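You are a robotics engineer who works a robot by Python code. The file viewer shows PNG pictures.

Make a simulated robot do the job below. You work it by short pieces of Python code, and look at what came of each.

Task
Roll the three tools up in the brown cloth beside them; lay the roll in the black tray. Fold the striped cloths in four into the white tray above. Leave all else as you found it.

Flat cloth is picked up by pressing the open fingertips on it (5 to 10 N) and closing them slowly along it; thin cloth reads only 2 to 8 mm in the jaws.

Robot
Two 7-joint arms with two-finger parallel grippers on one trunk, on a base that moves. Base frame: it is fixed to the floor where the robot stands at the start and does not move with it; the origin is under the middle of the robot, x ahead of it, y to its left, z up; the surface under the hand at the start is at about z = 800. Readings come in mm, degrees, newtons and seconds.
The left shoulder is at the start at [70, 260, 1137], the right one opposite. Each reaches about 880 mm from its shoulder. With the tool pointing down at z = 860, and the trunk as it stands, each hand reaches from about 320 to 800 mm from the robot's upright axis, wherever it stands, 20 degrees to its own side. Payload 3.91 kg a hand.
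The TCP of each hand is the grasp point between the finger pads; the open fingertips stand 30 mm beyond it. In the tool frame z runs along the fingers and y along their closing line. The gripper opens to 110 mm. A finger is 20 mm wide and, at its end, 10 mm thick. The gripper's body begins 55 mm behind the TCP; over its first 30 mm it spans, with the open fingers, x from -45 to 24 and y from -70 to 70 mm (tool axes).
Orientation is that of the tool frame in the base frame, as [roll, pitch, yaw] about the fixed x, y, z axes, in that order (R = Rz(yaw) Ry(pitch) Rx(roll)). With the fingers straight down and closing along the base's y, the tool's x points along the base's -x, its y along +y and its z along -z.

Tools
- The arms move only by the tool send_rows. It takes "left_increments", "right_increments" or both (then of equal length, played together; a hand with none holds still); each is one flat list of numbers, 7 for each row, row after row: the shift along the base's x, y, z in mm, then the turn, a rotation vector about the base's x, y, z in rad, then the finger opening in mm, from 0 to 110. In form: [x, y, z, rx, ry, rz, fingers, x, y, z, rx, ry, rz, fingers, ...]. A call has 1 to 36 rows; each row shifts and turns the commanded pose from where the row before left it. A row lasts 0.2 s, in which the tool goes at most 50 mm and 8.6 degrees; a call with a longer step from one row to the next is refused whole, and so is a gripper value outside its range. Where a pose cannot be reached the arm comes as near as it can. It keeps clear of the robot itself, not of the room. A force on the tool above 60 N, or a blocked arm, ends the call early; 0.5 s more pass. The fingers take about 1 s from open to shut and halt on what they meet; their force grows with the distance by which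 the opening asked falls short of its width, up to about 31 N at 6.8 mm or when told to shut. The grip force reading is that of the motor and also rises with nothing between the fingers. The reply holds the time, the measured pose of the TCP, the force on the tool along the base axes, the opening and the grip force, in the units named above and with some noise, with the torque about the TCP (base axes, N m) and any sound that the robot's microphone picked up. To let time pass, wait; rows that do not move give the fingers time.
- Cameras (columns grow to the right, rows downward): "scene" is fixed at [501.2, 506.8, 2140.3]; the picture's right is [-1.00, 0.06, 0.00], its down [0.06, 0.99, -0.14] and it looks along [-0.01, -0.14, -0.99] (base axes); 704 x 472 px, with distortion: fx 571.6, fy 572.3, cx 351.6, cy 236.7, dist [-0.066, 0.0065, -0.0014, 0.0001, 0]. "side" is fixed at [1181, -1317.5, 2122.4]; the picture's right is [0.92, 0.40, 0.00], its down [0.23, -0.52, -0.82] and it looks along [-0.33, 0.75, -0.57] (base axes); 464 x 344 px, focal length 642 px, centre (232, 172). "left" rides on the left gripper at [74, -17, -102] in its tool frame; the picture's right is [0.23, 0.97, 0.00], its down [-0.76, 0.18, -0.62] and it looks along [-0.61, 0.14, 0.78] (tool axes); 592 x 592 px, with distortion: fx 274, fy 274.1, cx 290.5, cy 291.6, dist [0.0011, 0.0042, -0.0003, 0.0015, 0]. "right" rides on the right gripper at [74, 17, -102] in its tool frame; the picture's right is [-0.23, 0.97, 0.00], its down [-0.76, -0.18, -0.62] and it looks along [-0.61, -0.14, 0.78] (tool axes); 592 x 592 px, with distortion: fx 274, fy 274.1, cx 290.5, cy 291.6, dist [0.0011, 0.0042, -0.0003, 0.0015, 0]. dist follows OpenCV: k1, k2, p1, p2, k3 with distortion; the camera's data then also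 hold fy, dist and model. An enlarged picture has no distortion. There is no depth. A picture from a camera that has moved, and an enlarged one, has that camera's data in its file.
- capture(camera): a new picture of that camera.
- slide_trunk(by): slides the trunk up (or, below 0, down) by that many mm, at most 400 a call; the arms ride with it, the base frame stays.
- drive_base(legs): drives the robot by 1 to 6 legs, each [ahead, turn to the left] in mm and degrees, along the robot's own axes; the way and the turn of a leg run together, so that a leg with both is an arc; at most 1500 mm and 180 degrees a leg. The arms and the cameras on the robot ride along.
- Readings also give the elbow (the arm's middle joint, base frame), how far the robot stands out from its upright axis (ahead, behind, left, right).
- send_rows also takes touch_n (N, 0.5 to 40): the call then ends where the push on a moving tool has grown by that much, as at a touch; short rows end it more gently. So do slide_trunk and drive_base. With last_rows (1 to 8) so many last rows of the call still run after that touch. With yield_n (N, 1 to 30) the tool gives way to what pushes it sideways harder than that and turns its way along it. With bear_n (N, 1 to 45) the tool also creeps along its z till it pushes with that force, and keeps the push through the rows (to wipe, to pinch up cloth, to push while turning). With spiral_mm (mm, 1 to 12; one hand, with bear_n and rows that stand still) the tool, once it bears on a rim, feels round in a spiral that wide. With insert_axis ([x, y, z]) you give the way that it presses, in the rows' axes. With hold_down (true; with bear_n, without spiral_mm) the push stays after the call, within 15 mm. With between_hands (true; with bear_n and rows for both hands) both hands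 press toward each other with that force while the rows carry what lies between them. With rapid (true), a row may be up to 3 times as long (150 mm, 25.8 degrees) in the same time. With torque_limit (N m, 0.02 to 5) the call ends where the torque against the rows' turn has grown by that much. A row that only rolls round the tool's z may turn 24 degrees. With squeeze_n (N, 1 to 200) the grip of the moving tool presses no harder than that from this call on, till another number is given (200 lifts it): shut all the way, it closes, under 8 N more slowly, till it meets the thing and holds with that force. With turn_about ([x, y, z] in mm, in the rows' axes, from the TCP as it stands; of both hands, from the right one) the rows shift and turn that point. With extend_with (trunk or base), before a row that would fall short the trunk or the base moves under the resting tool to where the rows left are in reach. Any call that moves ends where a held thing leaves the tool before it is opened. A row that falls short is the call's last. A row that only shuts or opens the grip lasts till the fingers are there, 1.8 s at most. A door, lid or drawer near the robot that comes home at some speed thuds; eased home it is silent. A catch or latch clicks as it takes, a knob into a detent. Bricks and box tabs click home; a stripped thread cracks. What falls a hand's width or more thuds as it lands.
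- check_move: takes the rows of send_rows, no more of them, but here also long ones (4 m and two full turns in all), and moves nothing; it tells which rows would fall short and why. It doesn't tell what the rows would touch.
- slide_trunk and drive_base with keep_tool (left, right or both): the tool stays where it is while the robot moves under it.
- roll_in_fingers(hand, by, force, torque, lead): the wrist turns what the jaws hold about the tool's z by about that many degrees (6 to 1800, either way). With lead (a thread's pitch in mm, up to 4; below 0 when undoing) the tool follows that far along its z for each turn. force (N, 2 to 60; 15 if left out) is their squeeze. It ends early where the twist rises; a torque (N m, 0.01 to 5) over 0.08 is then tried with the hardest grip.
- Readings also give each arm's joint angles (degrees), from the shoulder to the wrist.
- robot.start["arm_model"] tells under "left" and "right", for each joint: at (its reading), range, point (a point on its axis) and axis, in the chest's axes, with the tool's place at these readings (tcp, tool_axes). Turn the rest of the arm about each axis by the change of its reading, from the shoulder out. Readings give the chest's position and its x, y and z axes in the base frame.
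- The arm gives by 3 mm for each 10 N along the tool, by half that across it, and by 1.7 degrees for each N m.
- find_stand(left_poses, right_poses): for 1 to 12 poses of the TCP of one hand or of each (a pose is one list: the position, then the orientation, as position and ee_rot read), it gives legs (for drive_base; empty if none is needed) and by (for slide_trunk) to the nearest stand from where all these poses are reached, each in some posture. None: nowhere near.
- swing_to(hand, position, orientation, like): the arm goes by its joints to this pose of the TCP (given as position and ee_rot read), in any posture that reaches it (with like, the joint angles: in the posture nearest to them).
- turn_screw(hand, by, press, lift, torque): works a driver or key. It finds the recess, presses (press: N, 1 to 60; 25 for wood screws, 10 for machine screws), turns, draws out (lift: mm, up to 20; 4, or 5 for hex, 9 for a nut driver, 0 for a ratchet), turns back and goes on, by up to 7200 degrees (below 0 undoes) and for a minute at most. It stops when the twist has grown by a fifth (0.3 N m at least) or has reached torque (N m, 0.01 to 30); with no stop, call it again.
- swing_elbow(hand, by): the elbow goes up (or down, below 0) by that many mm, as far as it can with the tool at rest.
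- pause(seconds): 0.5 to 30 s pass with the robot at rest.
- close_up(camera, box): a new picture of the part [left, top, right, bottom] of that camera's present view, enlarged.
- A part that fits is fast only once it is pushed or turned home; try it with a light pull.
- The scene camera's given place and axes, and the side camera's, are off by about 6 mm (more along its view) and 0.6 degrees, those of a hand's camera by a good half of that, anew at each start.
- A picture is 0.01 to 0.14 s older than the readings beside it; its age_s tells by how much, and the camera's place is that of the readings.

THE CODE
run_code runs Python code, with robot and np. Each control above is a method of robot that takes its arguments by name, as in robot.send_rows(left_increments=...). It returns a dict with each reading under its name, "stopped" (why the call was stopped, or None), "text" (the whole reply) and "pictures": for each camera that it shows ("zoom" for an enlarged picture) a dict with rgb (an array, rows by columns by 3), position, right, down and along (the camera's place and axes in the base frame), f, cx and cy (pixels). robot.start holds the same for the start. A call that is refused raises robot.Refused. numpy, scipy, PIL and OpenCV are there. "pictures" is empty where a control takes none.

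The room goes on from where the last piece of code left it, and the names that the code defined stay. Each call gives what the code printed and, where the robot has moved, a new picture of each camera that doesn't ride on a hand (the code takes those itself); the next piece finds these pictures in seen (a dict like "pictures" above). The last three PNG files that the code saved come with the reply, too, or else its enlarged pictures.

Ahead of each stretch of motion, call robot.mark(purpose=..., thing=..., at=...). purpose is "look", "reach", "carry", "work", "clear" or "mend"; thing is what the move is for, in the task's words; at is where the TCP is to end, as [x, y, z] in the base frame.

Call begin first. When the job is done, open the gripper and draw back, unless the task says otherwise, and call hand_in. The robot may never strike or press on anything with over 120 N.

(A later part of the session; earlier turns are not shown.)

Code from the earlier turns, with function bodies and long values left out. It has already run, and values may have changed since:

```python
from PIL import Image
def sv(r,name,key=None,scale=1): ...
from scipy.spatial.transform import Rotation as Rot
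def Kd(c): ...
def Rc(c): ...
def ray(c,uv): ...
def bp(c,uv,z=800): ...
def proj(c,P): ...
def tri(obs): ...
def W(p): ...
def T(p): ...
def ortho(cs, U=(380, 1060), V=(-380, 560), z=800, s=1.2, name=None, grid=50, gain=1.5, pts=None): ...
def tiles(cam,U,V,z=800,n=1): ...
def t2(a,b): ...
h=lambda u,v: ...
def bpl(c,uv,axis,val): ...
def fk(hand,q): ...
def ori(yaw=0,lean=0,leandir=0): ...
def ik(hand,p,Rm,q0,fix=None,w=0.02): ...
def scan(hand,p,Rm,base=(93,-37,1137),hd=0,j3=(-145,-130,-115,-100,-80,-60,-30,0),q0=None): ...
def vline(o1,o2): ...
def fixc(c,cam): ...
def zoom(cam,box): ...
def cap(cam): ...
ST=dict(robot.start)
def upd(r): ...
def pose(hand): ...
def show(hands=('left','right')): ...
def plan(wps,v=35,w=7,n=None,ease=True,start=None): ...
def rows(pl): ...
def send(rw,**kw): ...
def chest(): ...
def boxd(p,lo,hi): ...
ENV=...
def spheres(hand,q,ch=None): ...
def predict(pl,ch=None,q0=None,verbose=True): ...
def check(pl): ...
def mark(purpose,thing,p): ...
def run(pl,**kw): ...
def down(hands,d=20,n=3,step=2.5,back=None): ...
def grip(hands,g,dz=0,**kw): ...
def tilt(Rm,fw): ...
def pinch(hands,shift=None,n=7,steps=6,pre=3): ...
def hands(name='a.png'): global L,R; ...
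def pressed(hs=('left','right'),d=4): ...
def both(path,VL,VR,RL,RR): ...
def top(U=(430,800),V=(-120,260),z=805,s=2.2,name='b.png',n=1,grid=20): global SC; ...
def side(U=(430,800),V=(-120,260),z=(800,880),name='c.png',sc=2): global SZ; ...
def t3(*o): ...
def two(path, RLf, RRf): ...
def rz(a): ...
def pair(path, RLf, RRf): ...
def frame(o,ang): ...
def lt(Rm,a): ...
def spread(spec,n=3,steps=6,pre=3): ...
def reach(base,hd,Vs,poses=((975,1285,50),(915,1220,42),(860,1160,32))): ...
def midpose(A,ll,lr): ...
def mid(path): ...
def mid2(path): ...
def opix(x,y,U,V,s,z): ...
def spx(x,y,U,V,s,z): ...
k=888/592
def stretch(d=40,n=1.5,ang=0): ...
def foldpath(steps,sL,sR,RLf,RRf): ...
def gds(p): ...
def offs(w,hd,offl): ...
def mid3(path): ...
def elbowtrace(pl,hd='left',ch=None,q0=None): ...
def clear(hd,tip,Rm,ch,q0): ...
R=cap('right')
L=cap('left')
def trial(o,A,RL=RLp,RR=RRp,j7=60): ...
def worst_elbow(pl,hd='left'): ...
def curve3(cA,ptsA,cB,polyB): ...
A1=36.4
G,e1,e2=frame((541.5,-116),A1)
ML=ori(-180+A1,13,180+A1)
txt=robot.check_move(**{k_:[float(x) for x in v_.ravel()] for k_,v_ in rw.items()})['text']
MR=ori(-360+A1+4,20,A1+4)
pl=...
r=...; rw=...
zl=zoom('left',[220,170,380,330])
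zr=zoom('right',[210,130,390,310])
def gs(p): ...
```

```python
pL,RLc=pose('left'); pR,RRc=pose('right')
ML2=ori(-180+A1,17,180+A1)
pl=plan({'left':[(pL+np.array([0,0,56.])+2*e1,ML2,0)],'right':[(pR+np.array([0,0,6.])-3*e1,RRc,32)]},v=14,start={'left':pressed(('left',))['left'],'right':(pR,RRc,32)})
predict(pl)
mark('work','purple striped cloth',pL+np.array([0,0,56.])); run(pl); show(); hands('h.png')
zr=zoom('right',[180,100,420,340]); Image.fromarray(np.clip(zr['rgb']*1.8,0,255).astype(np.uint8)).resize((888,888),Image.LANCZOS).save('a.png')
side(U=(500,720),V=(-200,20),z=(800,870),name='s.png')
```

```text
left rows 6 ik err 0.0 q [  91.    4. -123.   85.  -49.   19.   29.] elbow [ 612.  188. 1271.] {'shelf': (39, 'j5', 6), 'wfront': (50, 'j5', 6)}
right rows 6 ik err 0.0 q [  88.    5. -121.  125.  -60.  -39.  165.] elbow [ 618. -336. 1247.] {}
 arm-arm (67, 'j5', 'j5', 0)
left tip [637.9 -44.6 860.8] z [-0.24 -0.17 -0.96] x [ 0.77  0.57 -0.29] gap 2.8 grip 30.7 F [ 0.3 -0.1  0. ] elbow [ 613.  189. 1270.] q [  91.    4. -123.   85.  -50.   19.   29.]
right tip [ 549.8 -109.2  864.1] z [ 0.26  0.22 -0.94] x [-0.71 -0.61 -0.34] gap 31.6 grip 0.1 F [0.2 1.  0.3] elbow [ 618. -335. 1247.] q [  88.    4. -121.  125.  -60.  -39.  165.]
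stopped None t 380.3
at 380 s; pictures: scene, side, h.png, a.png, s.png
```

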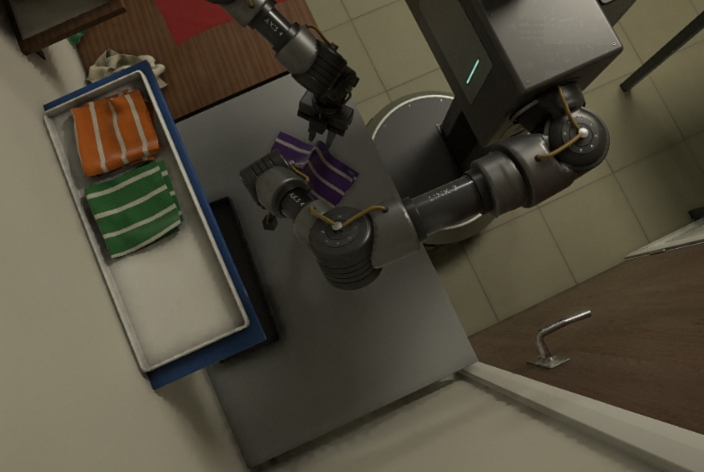

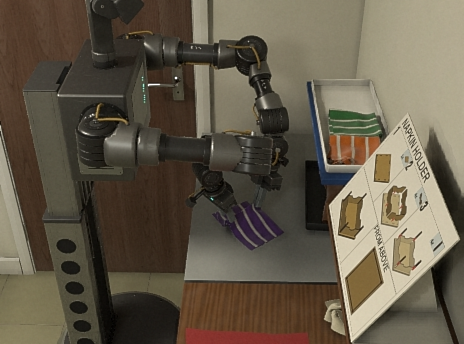

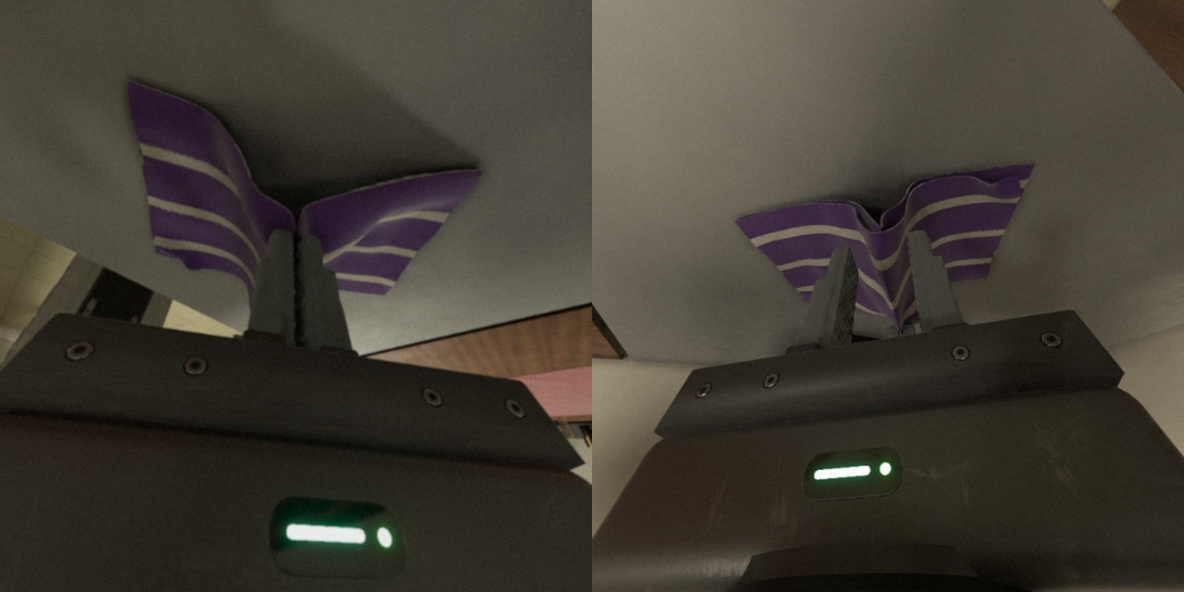

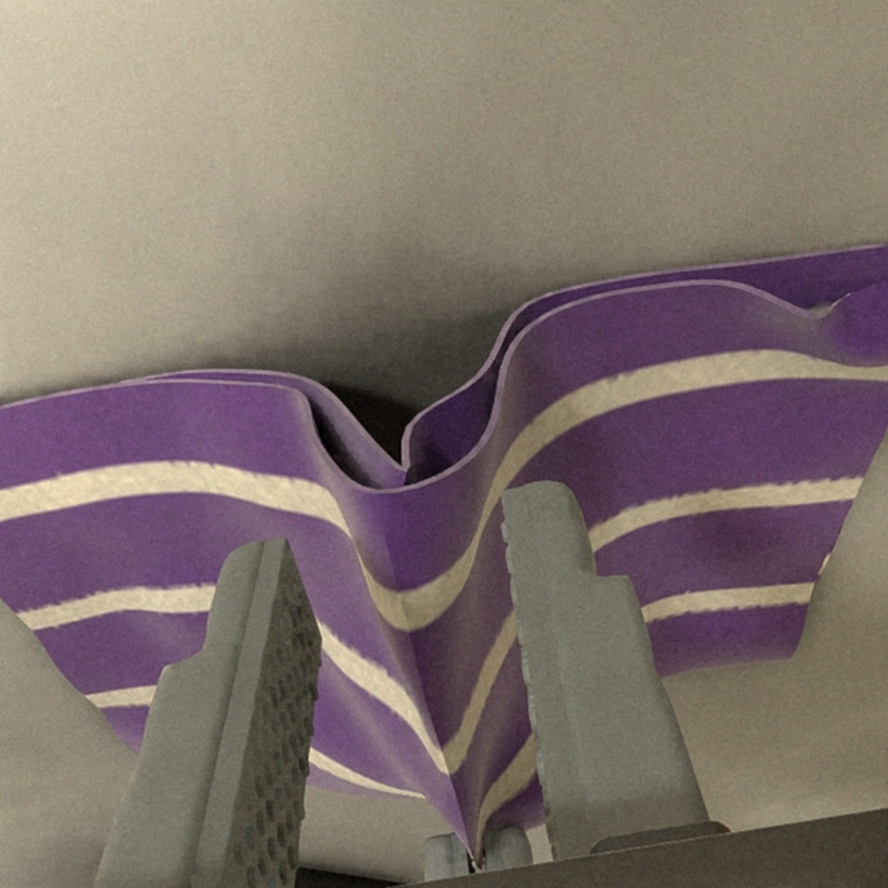

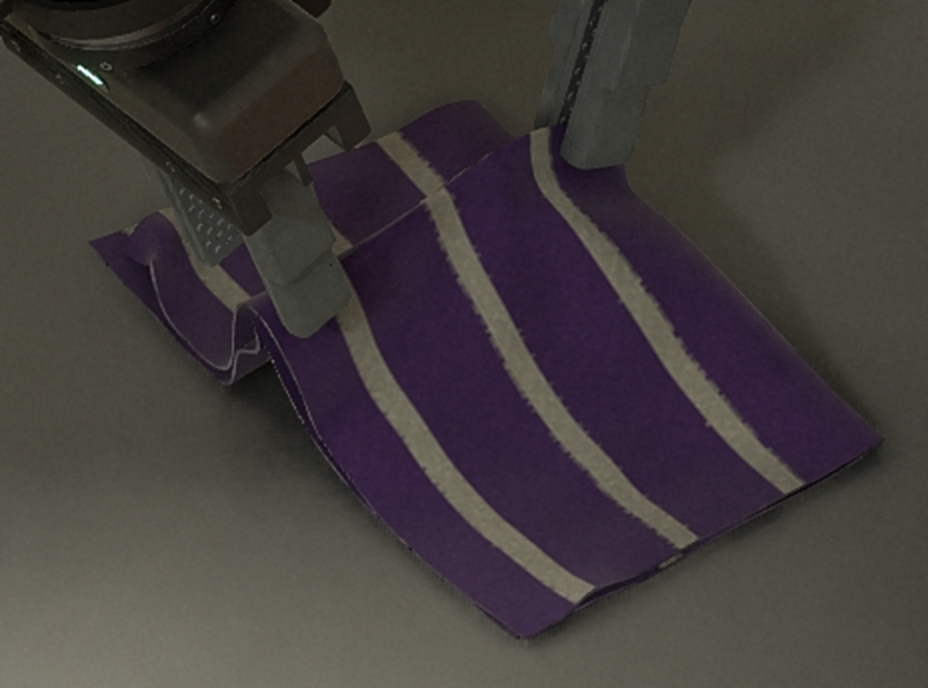

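```python
a=t3((zr,(390/k,492/k)),(SZ,h(252,298))); print('top crest',gs(a[0]),a[1])
a=t3((zr,(404/k,470/k)),(SZ,h(258,316))); print('bot crest',gs(a[0]),a[1])
a=t3((zr,(405/k,612/k)),(SZ,h(325,265))); print('top s1',gs(a[0]),a[1])
for nm,uv in dict(r=(735,220),l=(1035,164),lt=(1020,181)).items(): print(nm,gs(T(bp(R,(uv[0]-592,uv[1]),802))))
for nm,uv in dict(br=(270,372),bl=(530,300)).items(): print(nm,gs(T(bp(zr,(uv[0]/k,uv[1]/k),804))))
for nm,uv in dict(a=(128,81),b=(482,171)).items(): print(nm,gs(T(bp(L,uv,805))))
print(gs(pose('left')[0]),gs(pose('right')[0]))
```

```text
top crest [ 1.3  0.1 60.5] [0.6 0.6]
bot crest [ 5.   1.9 51.9] [0.2 0.2]
top s1 [25.6 -1.7 63.1] [0.2 0.2]
r [  24.1 -107.8    2. ]
l [ 20.4 106.5   2. ]
lt [ 32.2 100.2   2. ]
br [ 22.1 -23.3   4. ]
bl [16.  26.8  4. ]
a [156.9  97.1   5. ]
b [ 159.8 -103.8    5. ]
[119.9   0.3  60.8] [10.7  0.6 64.1]
at 380 s; pictures: none, as the robot has not moved
```

```python
MR=ori(-360+A1+2,20,A1+2)
pl=plan({'right':[(G(22,0,50),MR,36),(G(28,0,39),MR,32)]},v=12); predict(pl)
mark('work','purple striped cloth',G(28,0,39)); run(pl)
send({'right_increments':[[0,0,0,0,0,0,22],[0,0,0,0,0,0,12],[0,0,0,0,0,0,0],[0,0,0,0,0,0,0]]},squeeze_n=200); show(); hands('h.png')
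zr=zoom('right',[180,100,420,340]); Image.fromarray(np.clip(zr['rgb']*1.8,0,255).astype(np.uint8)).resize((888,888),Image.LANCZOS).save('a.png')
```

```text
right rows 5 ik err 0.0 q [  84.    5. -121.  119.  -57.  -39.  160.] elbow [ 616. -337. 1224.] {}
left tip [637.9 -44.6 860.6] z [-0.24 -0.17 -0.96] x [ 0.77  0.57 -0.29] gap 2.8 grip 31.3 F [ 0.1 -0.2  0.1] elbow [ 613.  189. 1270.] q [  91.    4. -123.   85.  -50.   19.   29.]
right tip [564.7 -99.4 839.5] z [ 0.27  0.21 -0.94] x [-0.74 -0.58 -0.34] gap 4.6 grip 30.8 F [0.2 0.9 0.3] elbow [ 616. -337. 1224.] q [  84.    5. -121.  119.  -57.  -38.  160.]
stopped None t 383.8
at 384 s; pictures: scene, side, h.png, a.png
```

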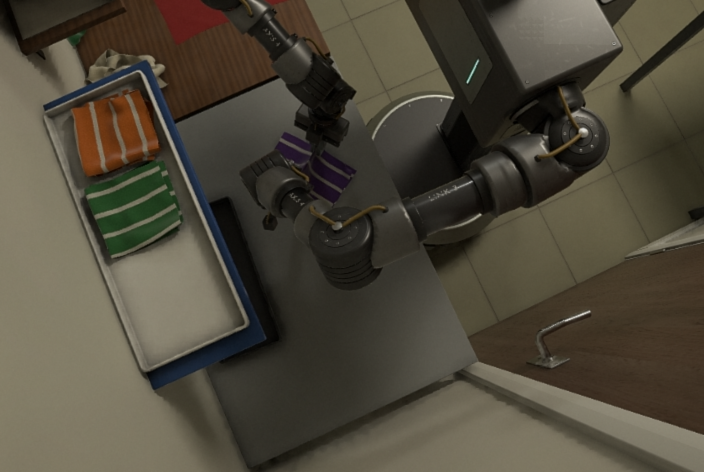

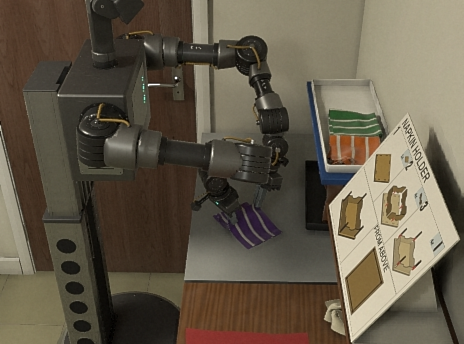

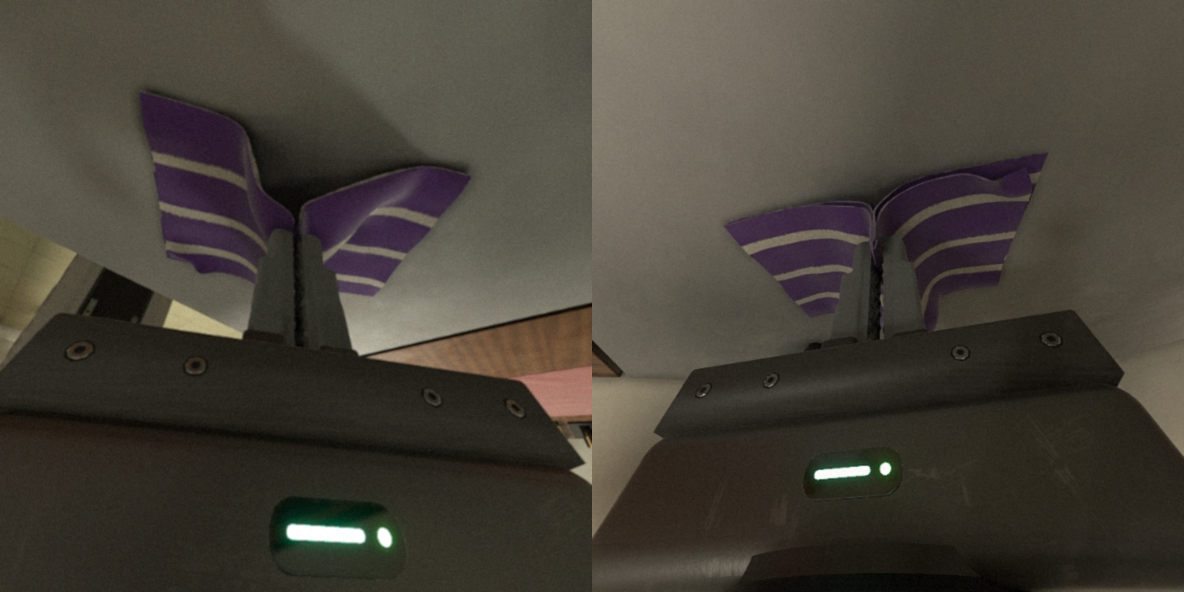

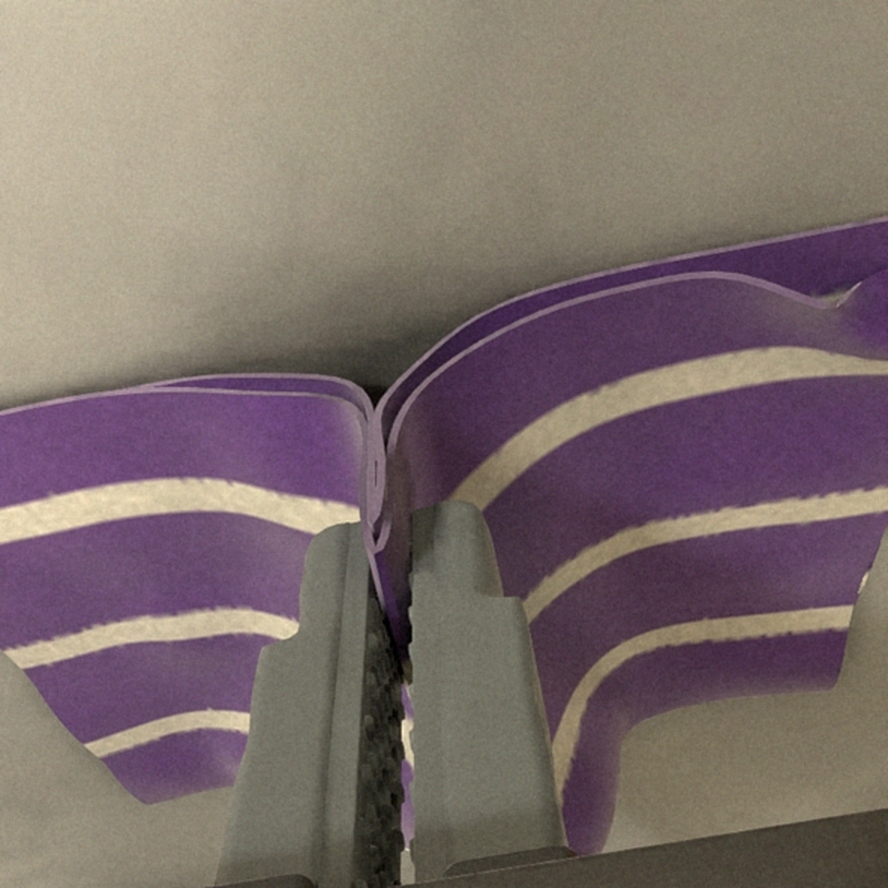

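```python
c0,Rh0=chest(); print(c0,ST['robot x, y, heading'])
def worst_elbow2(pl,ch,q0,hd='left'):
    c,Rh=ch; P,Rs,Gp=pl[hd]; q=np.array(q0,float); out=[]
    for i in range(1,len(P)):
        q,e=ik(hd,Rh.T@(P[i]-30*Rs[i][:,2]-c),Rh.T@Rs[i],q,w=0.05); J=[Rh@p+c for p in fk(hd,q)[2]]
        S,E,Wp=J[1],J[3],J[4]; a=(Wp-S)/np.linalg.norm(Wp-S)
        out.append(min(min(boxd(S+Rot.from_rotvec(a*t).apply(E-S),*ENV[k_])-70 for k_ in ('frame','wallL')) for t in np.radians([-12,0,12])))
    return round(min(out))
Vs=133
for th in (0,6,10,14):
  for ll,lr in ((14,17),(7,24)):
    ch=(c0,rz(th)@Rh0)
    w=mid2([(660,-45+th*8.5,1050,88,ll,lr,22,22,0),(690,10+th*5,1140,88,ll,lr,34,34,0),(735,Vs-45,1245,88,ll,lr,42,40,0),(790,Vs-5,1258,88,ll,lr,42,39,0),(865,Vs,1226,88,ll,lr,40,35,0),(920,Vs,1194,88,ll,lr,38,33,0),(950,Vs,1175,88,ll,lr,37,32,0),(974,Vs,1188,88,ll,lr,44,43,0)])
    st={hd:w[hd][0] for hd in w}; w={hd:w[hd][1:] for hd in w}
    q0={hd:ik(hd,ch[1].T@(st[hd][0]-30*st[hd][1][:,2]-c0),ch[1].T@st[hd][1],np.array([110,15,-105,115,-65,0,90.]),w=0.02)[0] for hd in w}
    pl=plan(w,start=st); print('==',th,ll,lr,'worst elbow',worst_elbow2(pl,ch,q0['left'])); predict(pl,ch=ch,q0=q0)
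```

```text
[ 166.91717294  -77.70287883 1278.3       ] [183.7, -11.5, 22.0]
== 0 14 17 worst elbow 8
left rows 18 ik err 0.0 q [ 110.   29. -108.   65.  -45.    4.   37.] elbow [ 560.  346. 1385.] {'frame': (8, 'elbow', 10), 'wallL': (31, 'elbow', 10), 'wfront': (28, 'body', 15), 'wleft': (14, 'body', 17), 'shelf': (39, 'body', 17), 'wallB': (37, 'body', 18)}
right rows 18 ik err 31.9 q [ 109.  -23. -131.   30.  -36.   18.   71.] elbow [ 565. -163. 1369.] {'wfront': (24, 'body', 16), 'shelf': (35, 'body', 17), 'wallB': (51, 'body', 18)}
 arm-arm (48, 'body', 'body', 0)
== 0 7 24 worst elbow 33
left rows 18 ik err 0.0 q [ 112.   26. -111.   66.  -49.   -1.   41.] elbow [ 564.  326. 1398.] {'frame': (34, 'elbow', 10), 'wallL': (55, 'elbow', 10), 'wfront': (30, 'body', 15), 'wleft': (22, 'body', 17), 'shelf': (42, 'body', 17), 'wallB': (40, 'body', 18)}
right rows 18 ik err 13.9 q [ 108.  -23. -141.   28.  -23.   26.   80.] elbow [ 570. -167. 1360.] {'wfront': (31, 'body', 15), 'wallB': (36, 'body', 18), 'shelf': (34, 'body', 17)}
 arm-arm (48, 'body', 'body', 0)
== 6 14 17 worst elbow 13
left rows 17 ik err 0.0 q [ 108.   18. -109.   55.  -43.   10.   35.] elbow [ 547.  318. 1383.] {'frame': (16, 'elbow', 9), 'wallL': (39, 'elbow', 9), 'wfront': (28, 'body', 14), 'wleft': (14, 'body', 16), 'shelf': (39, 'body', 16), 'wallB': (37, 'body', 17)}
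right rows 17 ik err 0.2 q [ 110.  -20. -139.   31.  -35.   23.   77.] elbow [ 583. -142. 1376.] {'wfront': (36, 'body', 14), 'wallB': (33, 'body', 16), 'shelf': (41, 'body', 16)}
 arm-arm (48, 'body', 'body', 0)
== 6 7 24 worst elbow 37
left rows 17 ik err 0.0 q [ 110.   15. -112.   55.  -47.    4.   39.] elbow [ 550.  299. 1394.] {'frame': (40, 'elbow', 9), 'wfront': (30, 'body', 14), 'wleft': (22, 'body', 16), 'shelf': (42, 'body', 16), 'wallB': (40, 'body', 17)}
right rows 17 ik err 0.1 q [ 107.  -12. -119.   35.  -39.   12.   62.] elbow [ 604. -182. 1373.] {'wfront': (34, 'body', 14), 'wallB': (29, 'body', 16), 'shelf': (36, 'body', 16)}
 arm-arm (48, 'body', 'body', 0)
== 10 14 17 worst elbow 21
left rows 17 ik err 0.0 q [ 107.   10. -111.   46.  -42.   15.   34.] elbow [ 539.  293. 1379.] {'frame': (24, 'elbow', 8), 'wallL': (47, 'elbow', 8), 'wfront': (28, 'body', 14), 'wleft': (14, 'body', 16), 'shelf': (39, 'body', 16), 'wallB': (37, 'body', 17)}
right rows 17 ik err 0.1 q [ 110.  -10. -121.   39.  -47.    8.   66.] elbow [ 612. -164. 1388.] {'wfront': (36, 'body', 14), 'wallB': (33, 'body', 16), 'shelf': (41, 'body', 16)}
 arm-arm (48, 'body', 'body', 0)
== 10 7 24 worst elbow 44
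left rows 17 ik err 0.0 q [ 109.    7. -113.   47.  -45.    9.   37.] elbow [ 541.  275. 1388.] {'frame': (49, 'elbow', 9), 'wfront': (30, 'body', 14), 'wleft': (22, 'body', 16), 'shelf': (42, 'body', 16), 'wallB': (40, 'body', 17)}
right rows 17 ik err 0.0 q [ 108.   -3. -114.   46.  -43.    4.   61.] elbow [ 630. -205. 1385.] {'wfront': (34, 'body', 14), 'wallB': (29, 'body', 16), 'shelf': (36, 'body', 16)}
 arm-arm (48, 'body', 'body', 0)
== 14 14 17 worst elbow 26
left rows 17 ik err 0.0 q [ 106.    0. -115.   34.  -39.   23.   34.] elbow [ 530.  259. 1370.] {'frame': (31, 'elbow', 4), 'wallL': (54, 'elbow', 4), 'wfront': (28, 'body', 14), 'wleft': (14, 'body', 16), 'shelf': (39, 'body', 16), 'wallB': (37, 'body', 17)}
right rows 17 ik err 0.0 q [ 111.   -2. -117.   49.  -49.    1.   67.] elbow [ 636. -183. 1401.] {'wfront': (36, 'body', 14), 'wallB': (33, 'body', 16), 'shelf': (41, 'body', 16)}
 arm-arm (48, 'body', 'body', 0)
== 14 7 24 worst elbow 54
left rows 17 ik err 0.0 q [ 107.   -2. -117.   35.  -43.   17.   36.] elbow [ 531.  243. 1377.] {'frame': (58, 'elbow', 9), 'wfront': (29, 'body', 14), 'wleft': (22, 'body', 16), 'shelf': (42, 'body', 16), 'wallB': (40, 'body', 17)}
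right rows 17 ik err 0.0 q [ 109.    5. -112.   55.  -44.   -1.   63.] elbow [ 651. -221. 1393.] {'wfront': (34, 'body', 14), 'wallB': (29, 'body', 16), 'shelf': (36, 'body', 16)}
 arm-arm (48, 'body', 'body', 0)
at 384 s; pictures: none, as the robot has not moved
```

```python
th=12; ax=np.array([c0[0],c0[1],0.])
cen=rz(-th)@(np.array([660,50,1060.])-ax)+ax; print(cen)
w1=mid([(604,-72,870,90,42,14,21,0,0),(615,-70,925,88,55,11,22,5,0),(640,-62,995,88,70,8,23,14,0),(cen[0],cen[1],1060,88,90-th,6,24,22,0)])
offs(w1,'left',[(0,0,17),(0,0,12),(0,0,10),(0,0,10)])
pl=plan(w1,v=28); q=predict(pl)
rw=rows(pl); txt=robot.check_move(**{k_:[float(x) for x in v_.ravel()] for k_,v_ in rw.items()})['text']; print(txt)
# elbow during the base turn
P_=(Rh0@fk('left',q['left'])[2][3]+c0); print('elbow after turn',(rz(th)@(P_-ax)+ax).round(), ST['stands out'])
```

```text
[ 675.77587865  -55.30829858 1060.        ]
left rows 11 ik err 0.0 q [ 114.   16. -109.  117.  -61.   -7.   87.] elbow [ 576.  261. 1422.] {'shelf': (41, 'j5', 1), 'wfront': (52, 'j5', 1)}
right rows 11 ik err 0.0 q [ 111.   16. -109.  125.  -57.  -21.  114.] elbow [ 592. -407. 1401.] {}
 arm-arm (47, 'body', 'body', 9)
every row is in reach
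elbow after turn [ 497.  339. 1422.] [580.0, 280.0, 340.0, 340.0]
at 384 s; pictures: scene, side
```

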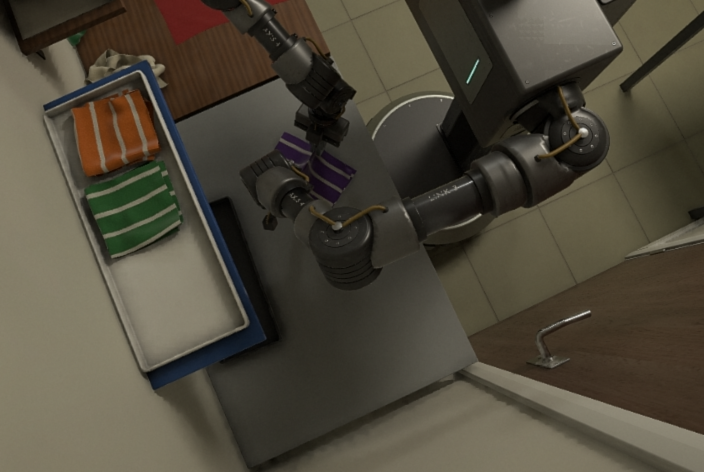

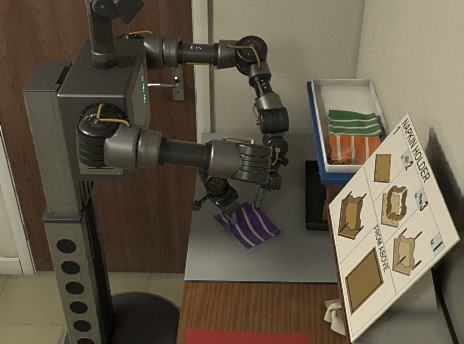

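```python
mark('carry','purple striped cloth',(950,Vs,1175))
r=run(pl); show()
if not r['stopped']:
    r=upd(robot.drive_base(legs=[[0,12]])); print(r['stopped'],ST['robot x, y, heading']); show()
hands('h.png'); side(U=(560,780),V=(-40,140),z=(900,1100),name='s.png')
```

```text
left tip [ 684.9  -12.1 1070.5] z [ 0.34 -0.18 -0.92] x [ 0.24  0.96 -0.1 ] gap 2.8 grip 30.9 F [ 0.   0.  -0.1] elbow [ 575.  262. 1423.] q [ 114.   16. -110.  117.  -61.   -6.   87.]
right tip [ 666.6  -98.7 1059.7] z [ 0.42  0.33 -0.85] x [-0.04 -0.92 -0.38] gap 4.4 grip 31.1 F [ 0.7  1.5 -0.3] elbow [ 592. -407. 1402.] q [ 111.   16. -109.  125.  -57.  -21.  114.]
stopped None t 386.5
None [183.7, -9.8, 34.6]
left tip [ 659.9   95.1 1070.6] z [ 0.38 -0.11 -0.92] x [ 0.04  0.99 -0.1 ] gap 2.6 grip 31.3 F [ 0.1 -0.   0.2] elbow [ 496.  339. 1423.] q [ 114.   16. -110.  117.  -61.   -7.   87.]
right tip [ 659.5    6.6 1060. ] z [ 0.34  0.41 -0.85] x [ 0.16 -0.91 -0.38] gap 4.4 grip 31.0 F [0.2 1.4 0.2] elbow [ 651. -314. 1402.] q [ 111.   16. -109.  125.  -57.  -21.  114.]
stopped None t 388.2
at 389 s; pictures: scene, side, h.png, s.png
```

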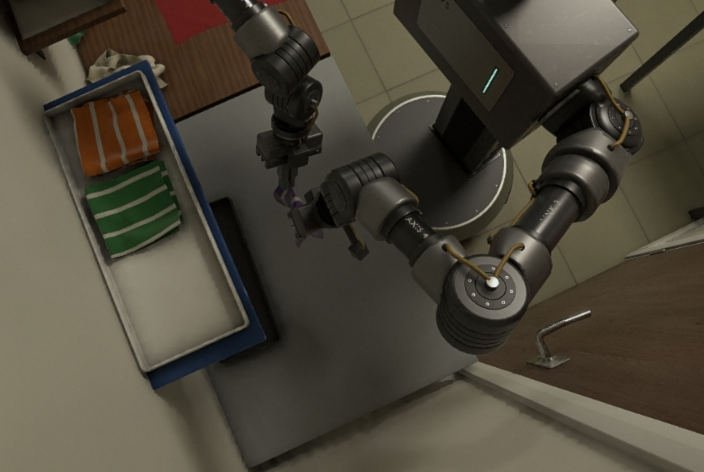

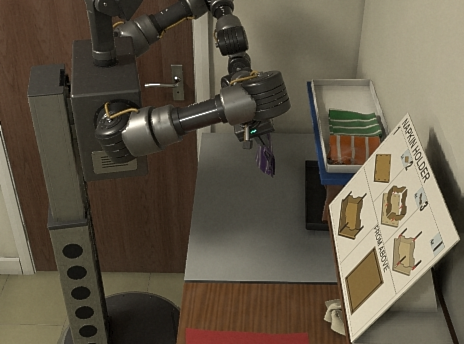

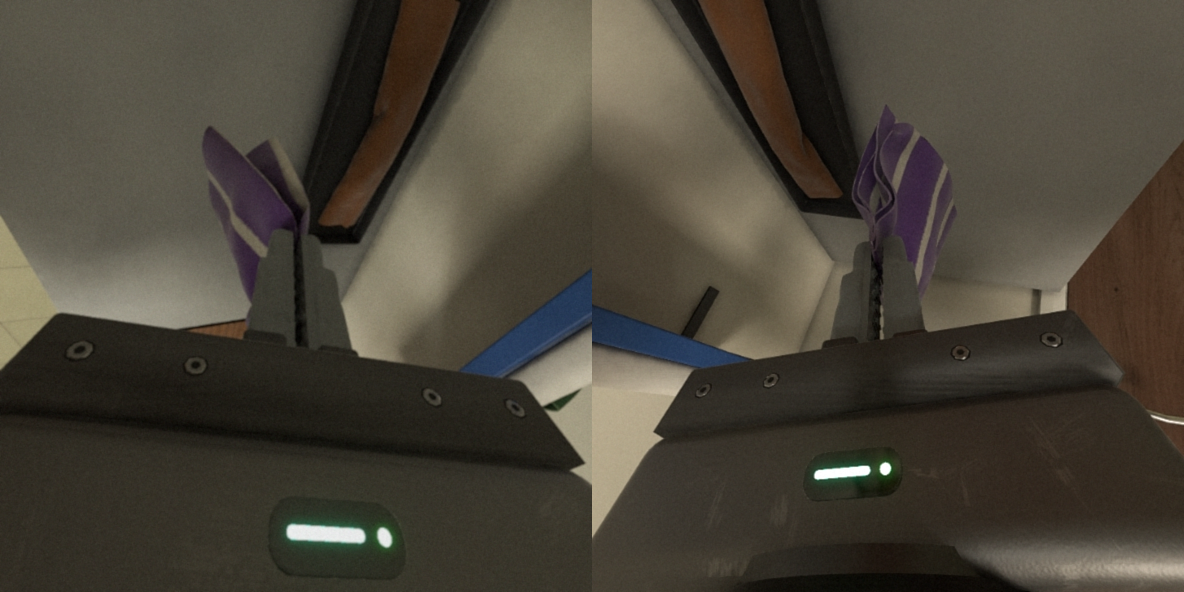

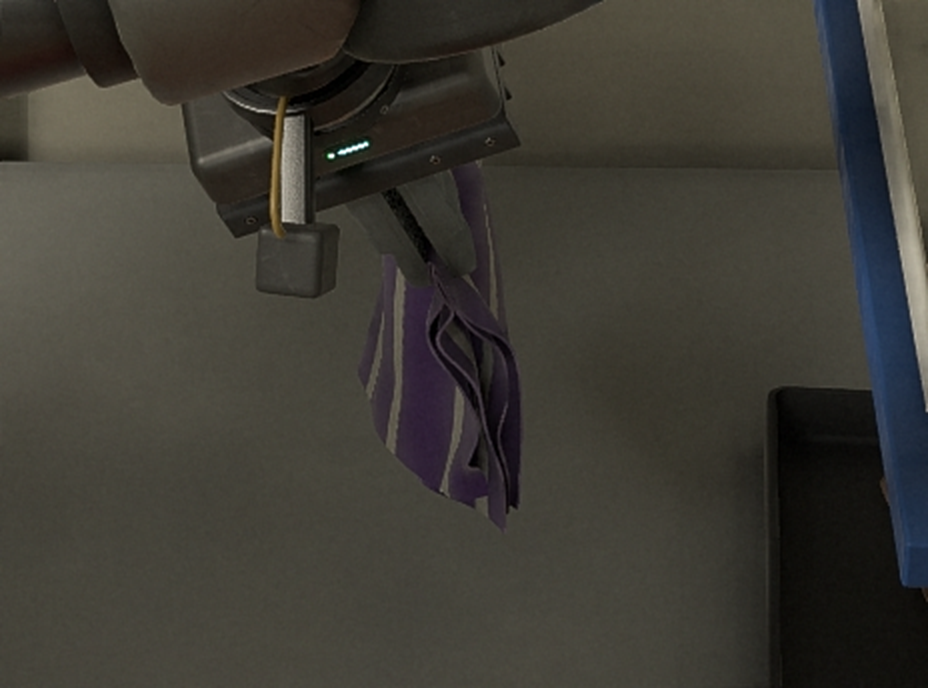

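```python
Vs=133; ll,lr=6,23
w=mid2([(688,75,1145,88,ll,lr,34,34,0),(738,Vs-22,1243,88,ll,lr,42,40,0),(790,Vs,1260,88,ll,lr,42,39,0),(865,Vs,1228,88,ll,lr,40,35,0),(918,Vs,1195,88,ll,lr,38,33,0),(942,Vs,1176,88,ll,lr,37,32,0)])
offs(w,'left',[(0,0,10),(0,0,10),(0,0,10),(3,0,8),(6,0,5),(7,0,3)])
pl=plan(w,v=24); predict(pl); we=worst_elbow2(pl,chest(),ST['left_joint angles']); print(we)
rw=rows(pl); txt=robot.check_move(**{k_:[float(x) for x in v_.ravel()] for k_,v_ in rw.items()})['text']; print(txt)
if 'every row is in reach' in txt and we>25:
    mark('carry','purple striped cloth',(942,Vs,1176)); run(pl); show(); hands('h.png')
    side((780,1000),(20,230),(1150,1260),'s.png'); top((790,1010),(-30,250),1165,3,'b.png')
```

```text
left rows 21 ik err 0.0 q [ 110.    1. -120.   42.  -48.   20.   40.] elbow [ 534.  251. 1395.] {'frame': (52, 'elbow', 10), 'wfront': (35, 'body', 21), 'wleft': (30, 'body', 21), 'shelf': (50, 'body', 21), 'wallB': (52, 'body', 21)}
right rows 21 ik err 0.0 q [ 111.   -1. -117.   49.  -47.   14.   69.] elbow [ 632. -200. 1402.] {'wfront': (33, 'body', 20), 'wallB': (43, 'body', 21), 'shelf': (46, 'body', 21)}
 arm-arm (45, 'body', 'body', 3)
46
every row is in reach
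left tip [ 949.5  176.5 1178.9] z [ 0.6  -0.1  -0.79] x [ 0.06  0.99 -0.08] gap 2.6 grip 31.0 F [-0.4 -0.3  0.6] elbow [ 535.  249. 1392.] q [ 110.    1. -116.   41.  -50.   18.   38.]
right tip [ 942.    89.  1176.8] z [ 0.49  0.39 -0.78] x [ 0.21 -0.92 -0.33] gap 4.4 grip 31.0 F [ 0.3  1.9 -0.2] elbow [ 634. -202. 1398.] q [ 110.   -1. -114.   48.  -49.   12.   67.]
stopped None t 393.3
at 393 s; pictures: scene, side, h.png, s.png, b.png
```

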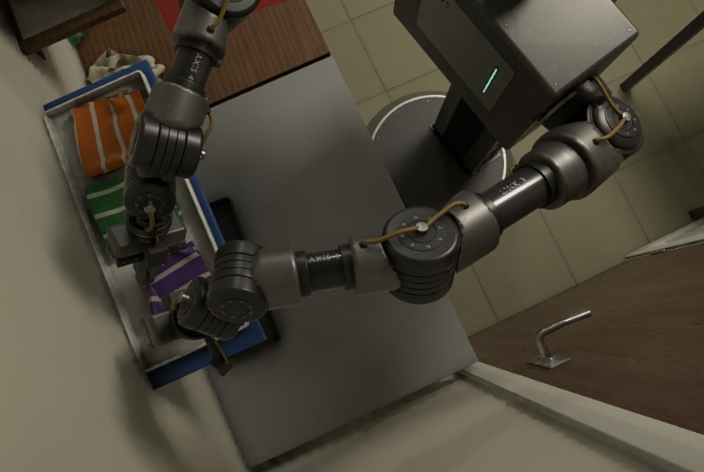

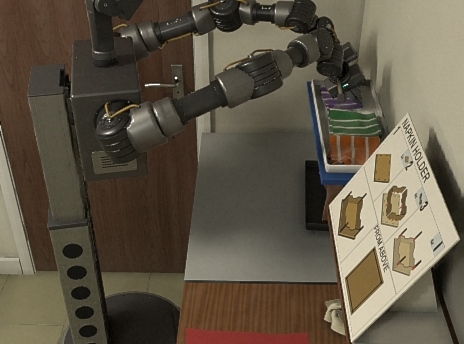

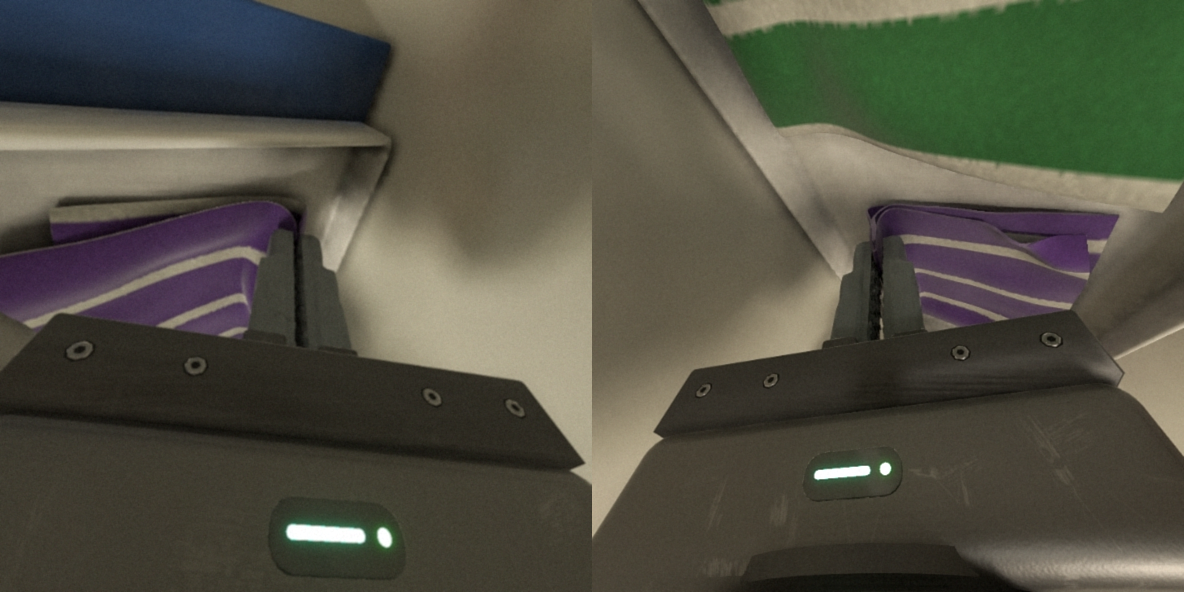

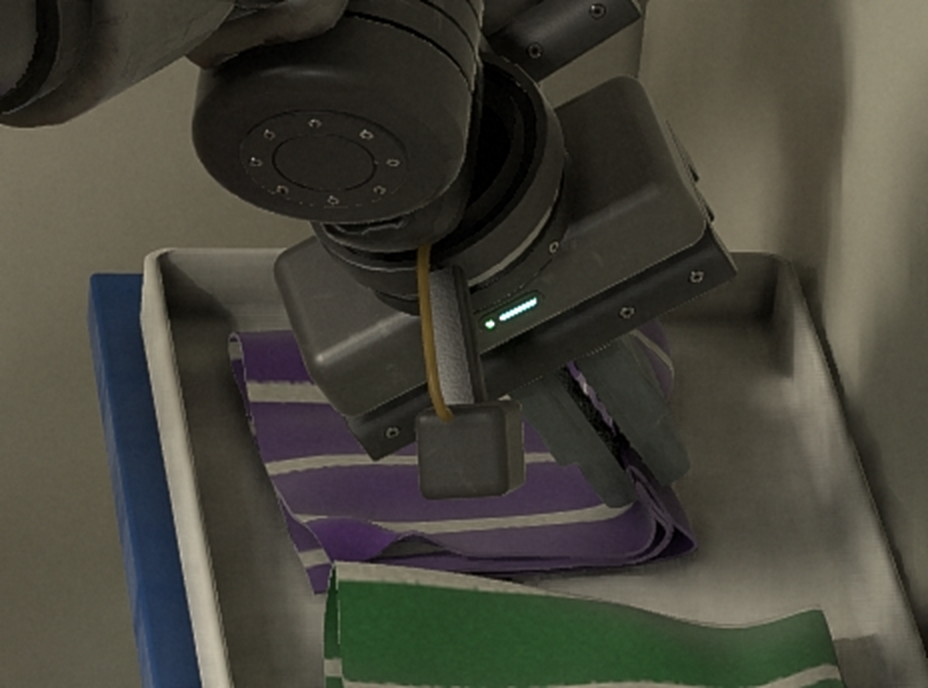

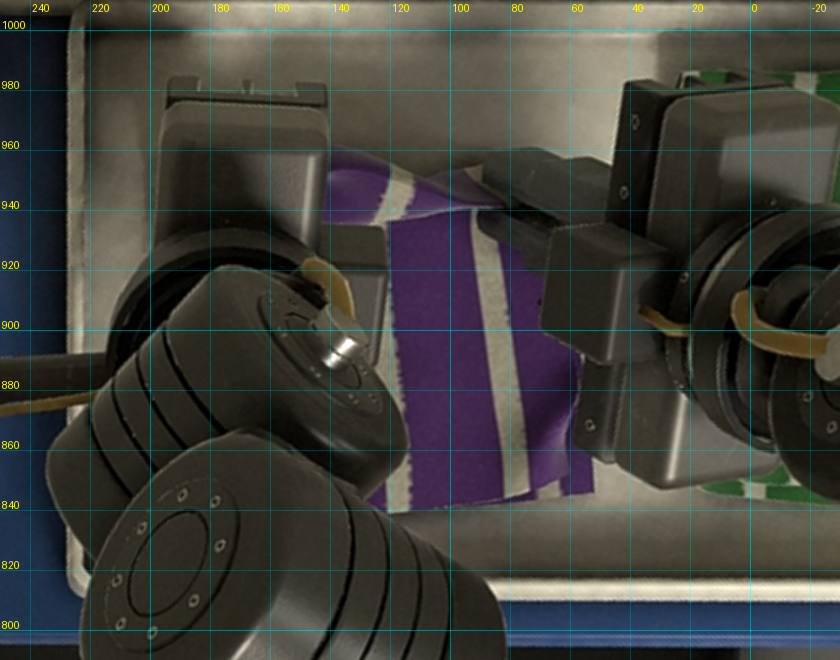

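```python
def mid3(path):
    o={'left':[],'right':[]}
    for ul,zl,al,ur,zr,ar,g in path:
        a_,b_=midpose(90,ll,lr)
        o['left'].append(((ul,Vs+44,zl),tilt(a_,al),g)); o['right'].append(((ur,Vs-44,zr),tilt(b_,ar),g))
    return o
pl=plan(mid3([(951,1173,37,943,1174,32,0)]),n=2); predict(pl)
mark('carry','purple striped cloth',(947,Vs,1173))
run(pl)
mark('clear','purple striped cloth',(860,Vs,1270))
grip(('left','right'),16)
pl=plan(mid3([(961,1177,41,956,1178,37,16),(968,1190,44,966,1189,43,16),(961,1213,46,962,1211,46,16),(922,1245,46,922,1245,46,16),(865,1268,46,865,1268,46,16)]),v=14); predict(pl); print(worst_elbow2(pl,chest(),ST['left_joint angles'])); check(pl)
run(pl); show()
hands('h.png')
side((800,1005),(0,230),(1150,1220),'s.png'); top((790,1010),(-30,250),1165,3,'b.png')
```

```text
left rows 2 ik err 0.0 q [ 109.    1. -117.   40.  -50.   18.   37.] elbow [ 536.  249. 1387.] {'shelf': (44, 'body', 2), 'wfront': (32, 'body', 2), 'wallB': (50, 'body', 2), 'wleft': (25, 'body', 2)}
right rows 2 ik err 0.0 q [ 110.   -2. -114.   47.  -49.   13.   66.] elbow [ 634. -200. 1396.] {'wallB': (42, 'body', 2), 'wfront': (33, 'body', 1), 'shelf': (44, 'body', 2)}
 arm-arm (44, 'body', 'body', 0)
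left rows 14 ik err 0.0 q [ 121.   19. -107.   80.  -54.   -1.   52.] elbow [ 468.  352. 1462.] {'shelf': (42, 'body', 1), 'wfront': (33, 'body', 1), 'wallB': (46, 'body', 2), 'wleft': (23, 'body', 1)}
right rows 14 ik err 0.0 q [ 123.    6. -108.   80.  -55.   -9.   81.] elbow [ 611. -253. 1475.] {'wallB': (37, 'body', 2), 'shelf': (40, 'body', 2), 'wfront': (36, 'body', 1)}
 arm-arm (45, 'body', 'body', 0)
83
every row is in reach
left tip [ 865.2  177.1 1267.5] z [ 0.72 -0.1  -0.69] x [ 0.07  0.99 -0.07] gap 15.6 grip 0.1 F [ 0.1 -0.3  0. ] elbow [ 467.  352. 1463.] q [ 122.   19. -108.   81.  -53.   -1.   52.]
right tip [ 864.7   89.1 1268.3] z [ 0.66  0.4  -0.63] x [ 0.29 -0.92 -0.27] gap 15.6 grip 0.0 F [0.9 2.2 0.1] elbow [ 608. -254. 1478.] q [ 124.    6. -109.   81.  -53.   -8.   82.]
stopped None t 398.1
at 398 s; pictures: scene, side, h.png, s.png, b.png
```

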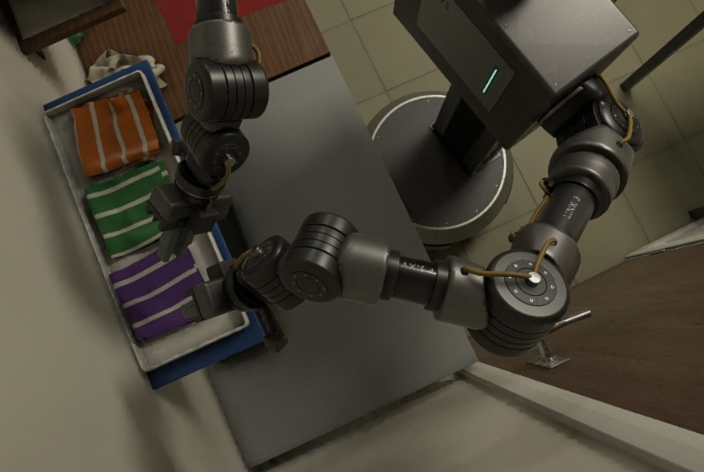

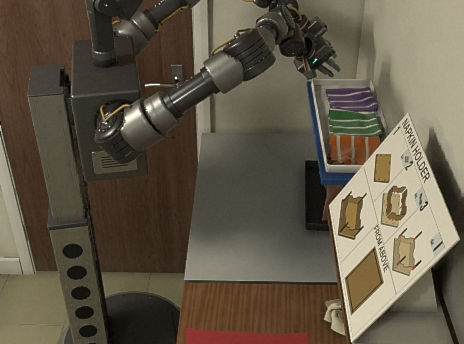

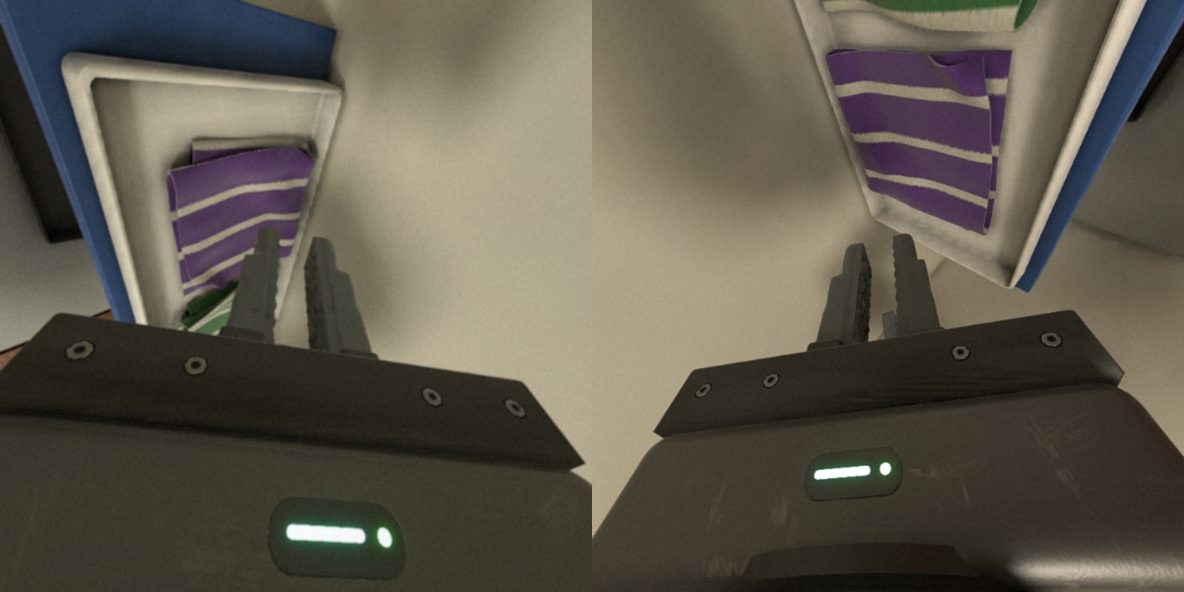

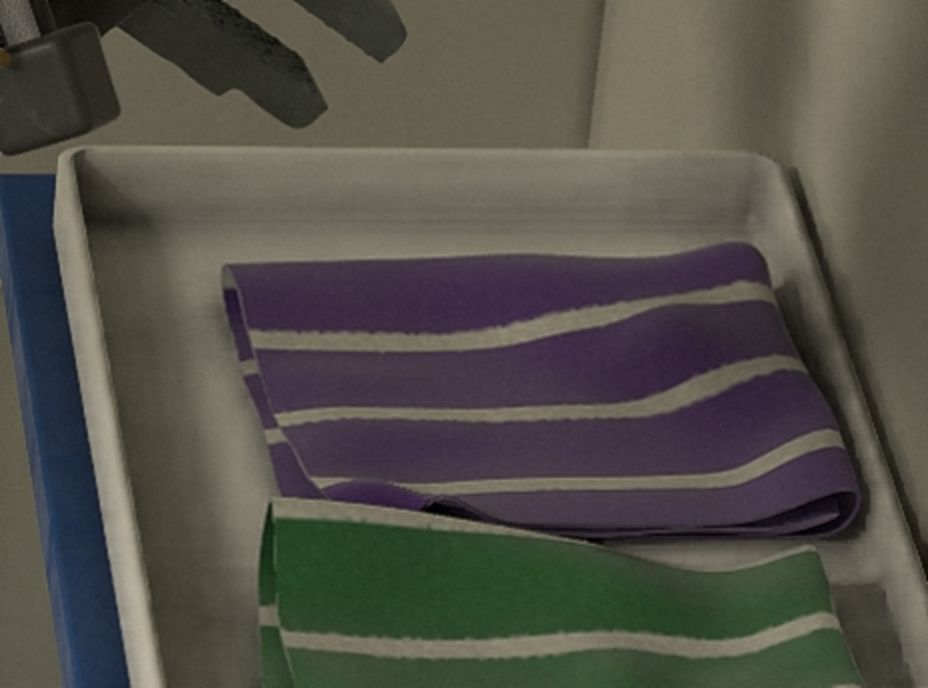

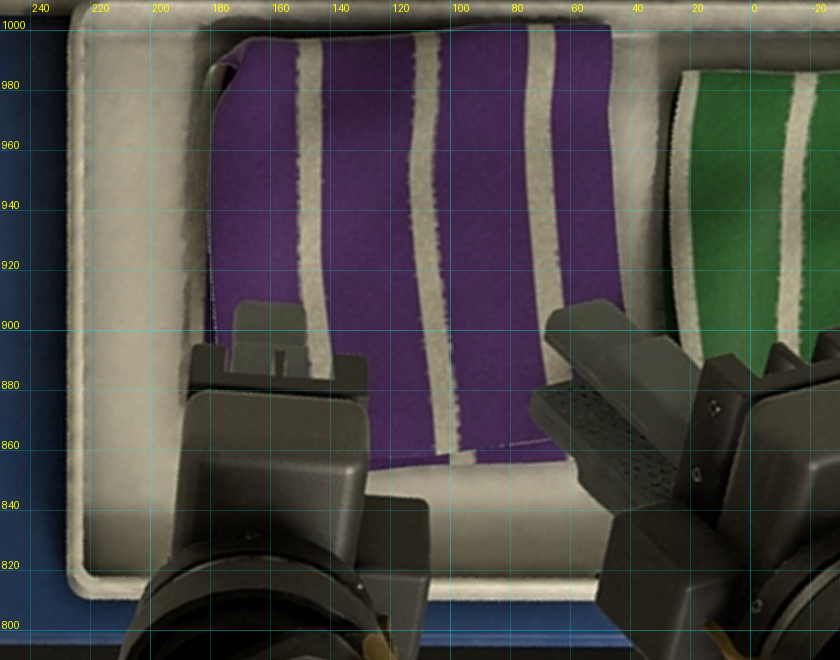

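```python
a_,b_=midpose(90,14,20)
Rg=tilt(b_,28)
pl=plan({'right':[((888,96,1228),tilt(b_,35),10),((902,100,1182),Rg,8)],'left':[((800,160,1275),tilt(midpose(90,0,0)[0],48),30),((740,150,1265),tilt(midpose(90,-4,0)[0],48),45)]},v=28)
predict(pl); we=worst_elbow2(pl,chest(),ST['left_joint angles']); print(we)
rw=rows(pl); txt=robot.check_move(**{k_:[float(x) for x in v_.ravel()] for k_,v_ in rw.items()})['text']; print(txt)
```

```text
right rows 7 ik err 0.0 q [ 114.   -4. -114.   52.  -55.   15.   73.] elbow [ 622. -188. 1417.] {'wfront': (35, 'body', 7)}
left rows 7 ik err 0.0 q [ 132.   18. -107.  112.  -69.  -13.   84.] elbow [ 433.  339. 1517.] {}
 arm-arm (26, 'body', 'j6', 3)
80
every row is in reach
at 398 s; pictures: scene, side
```

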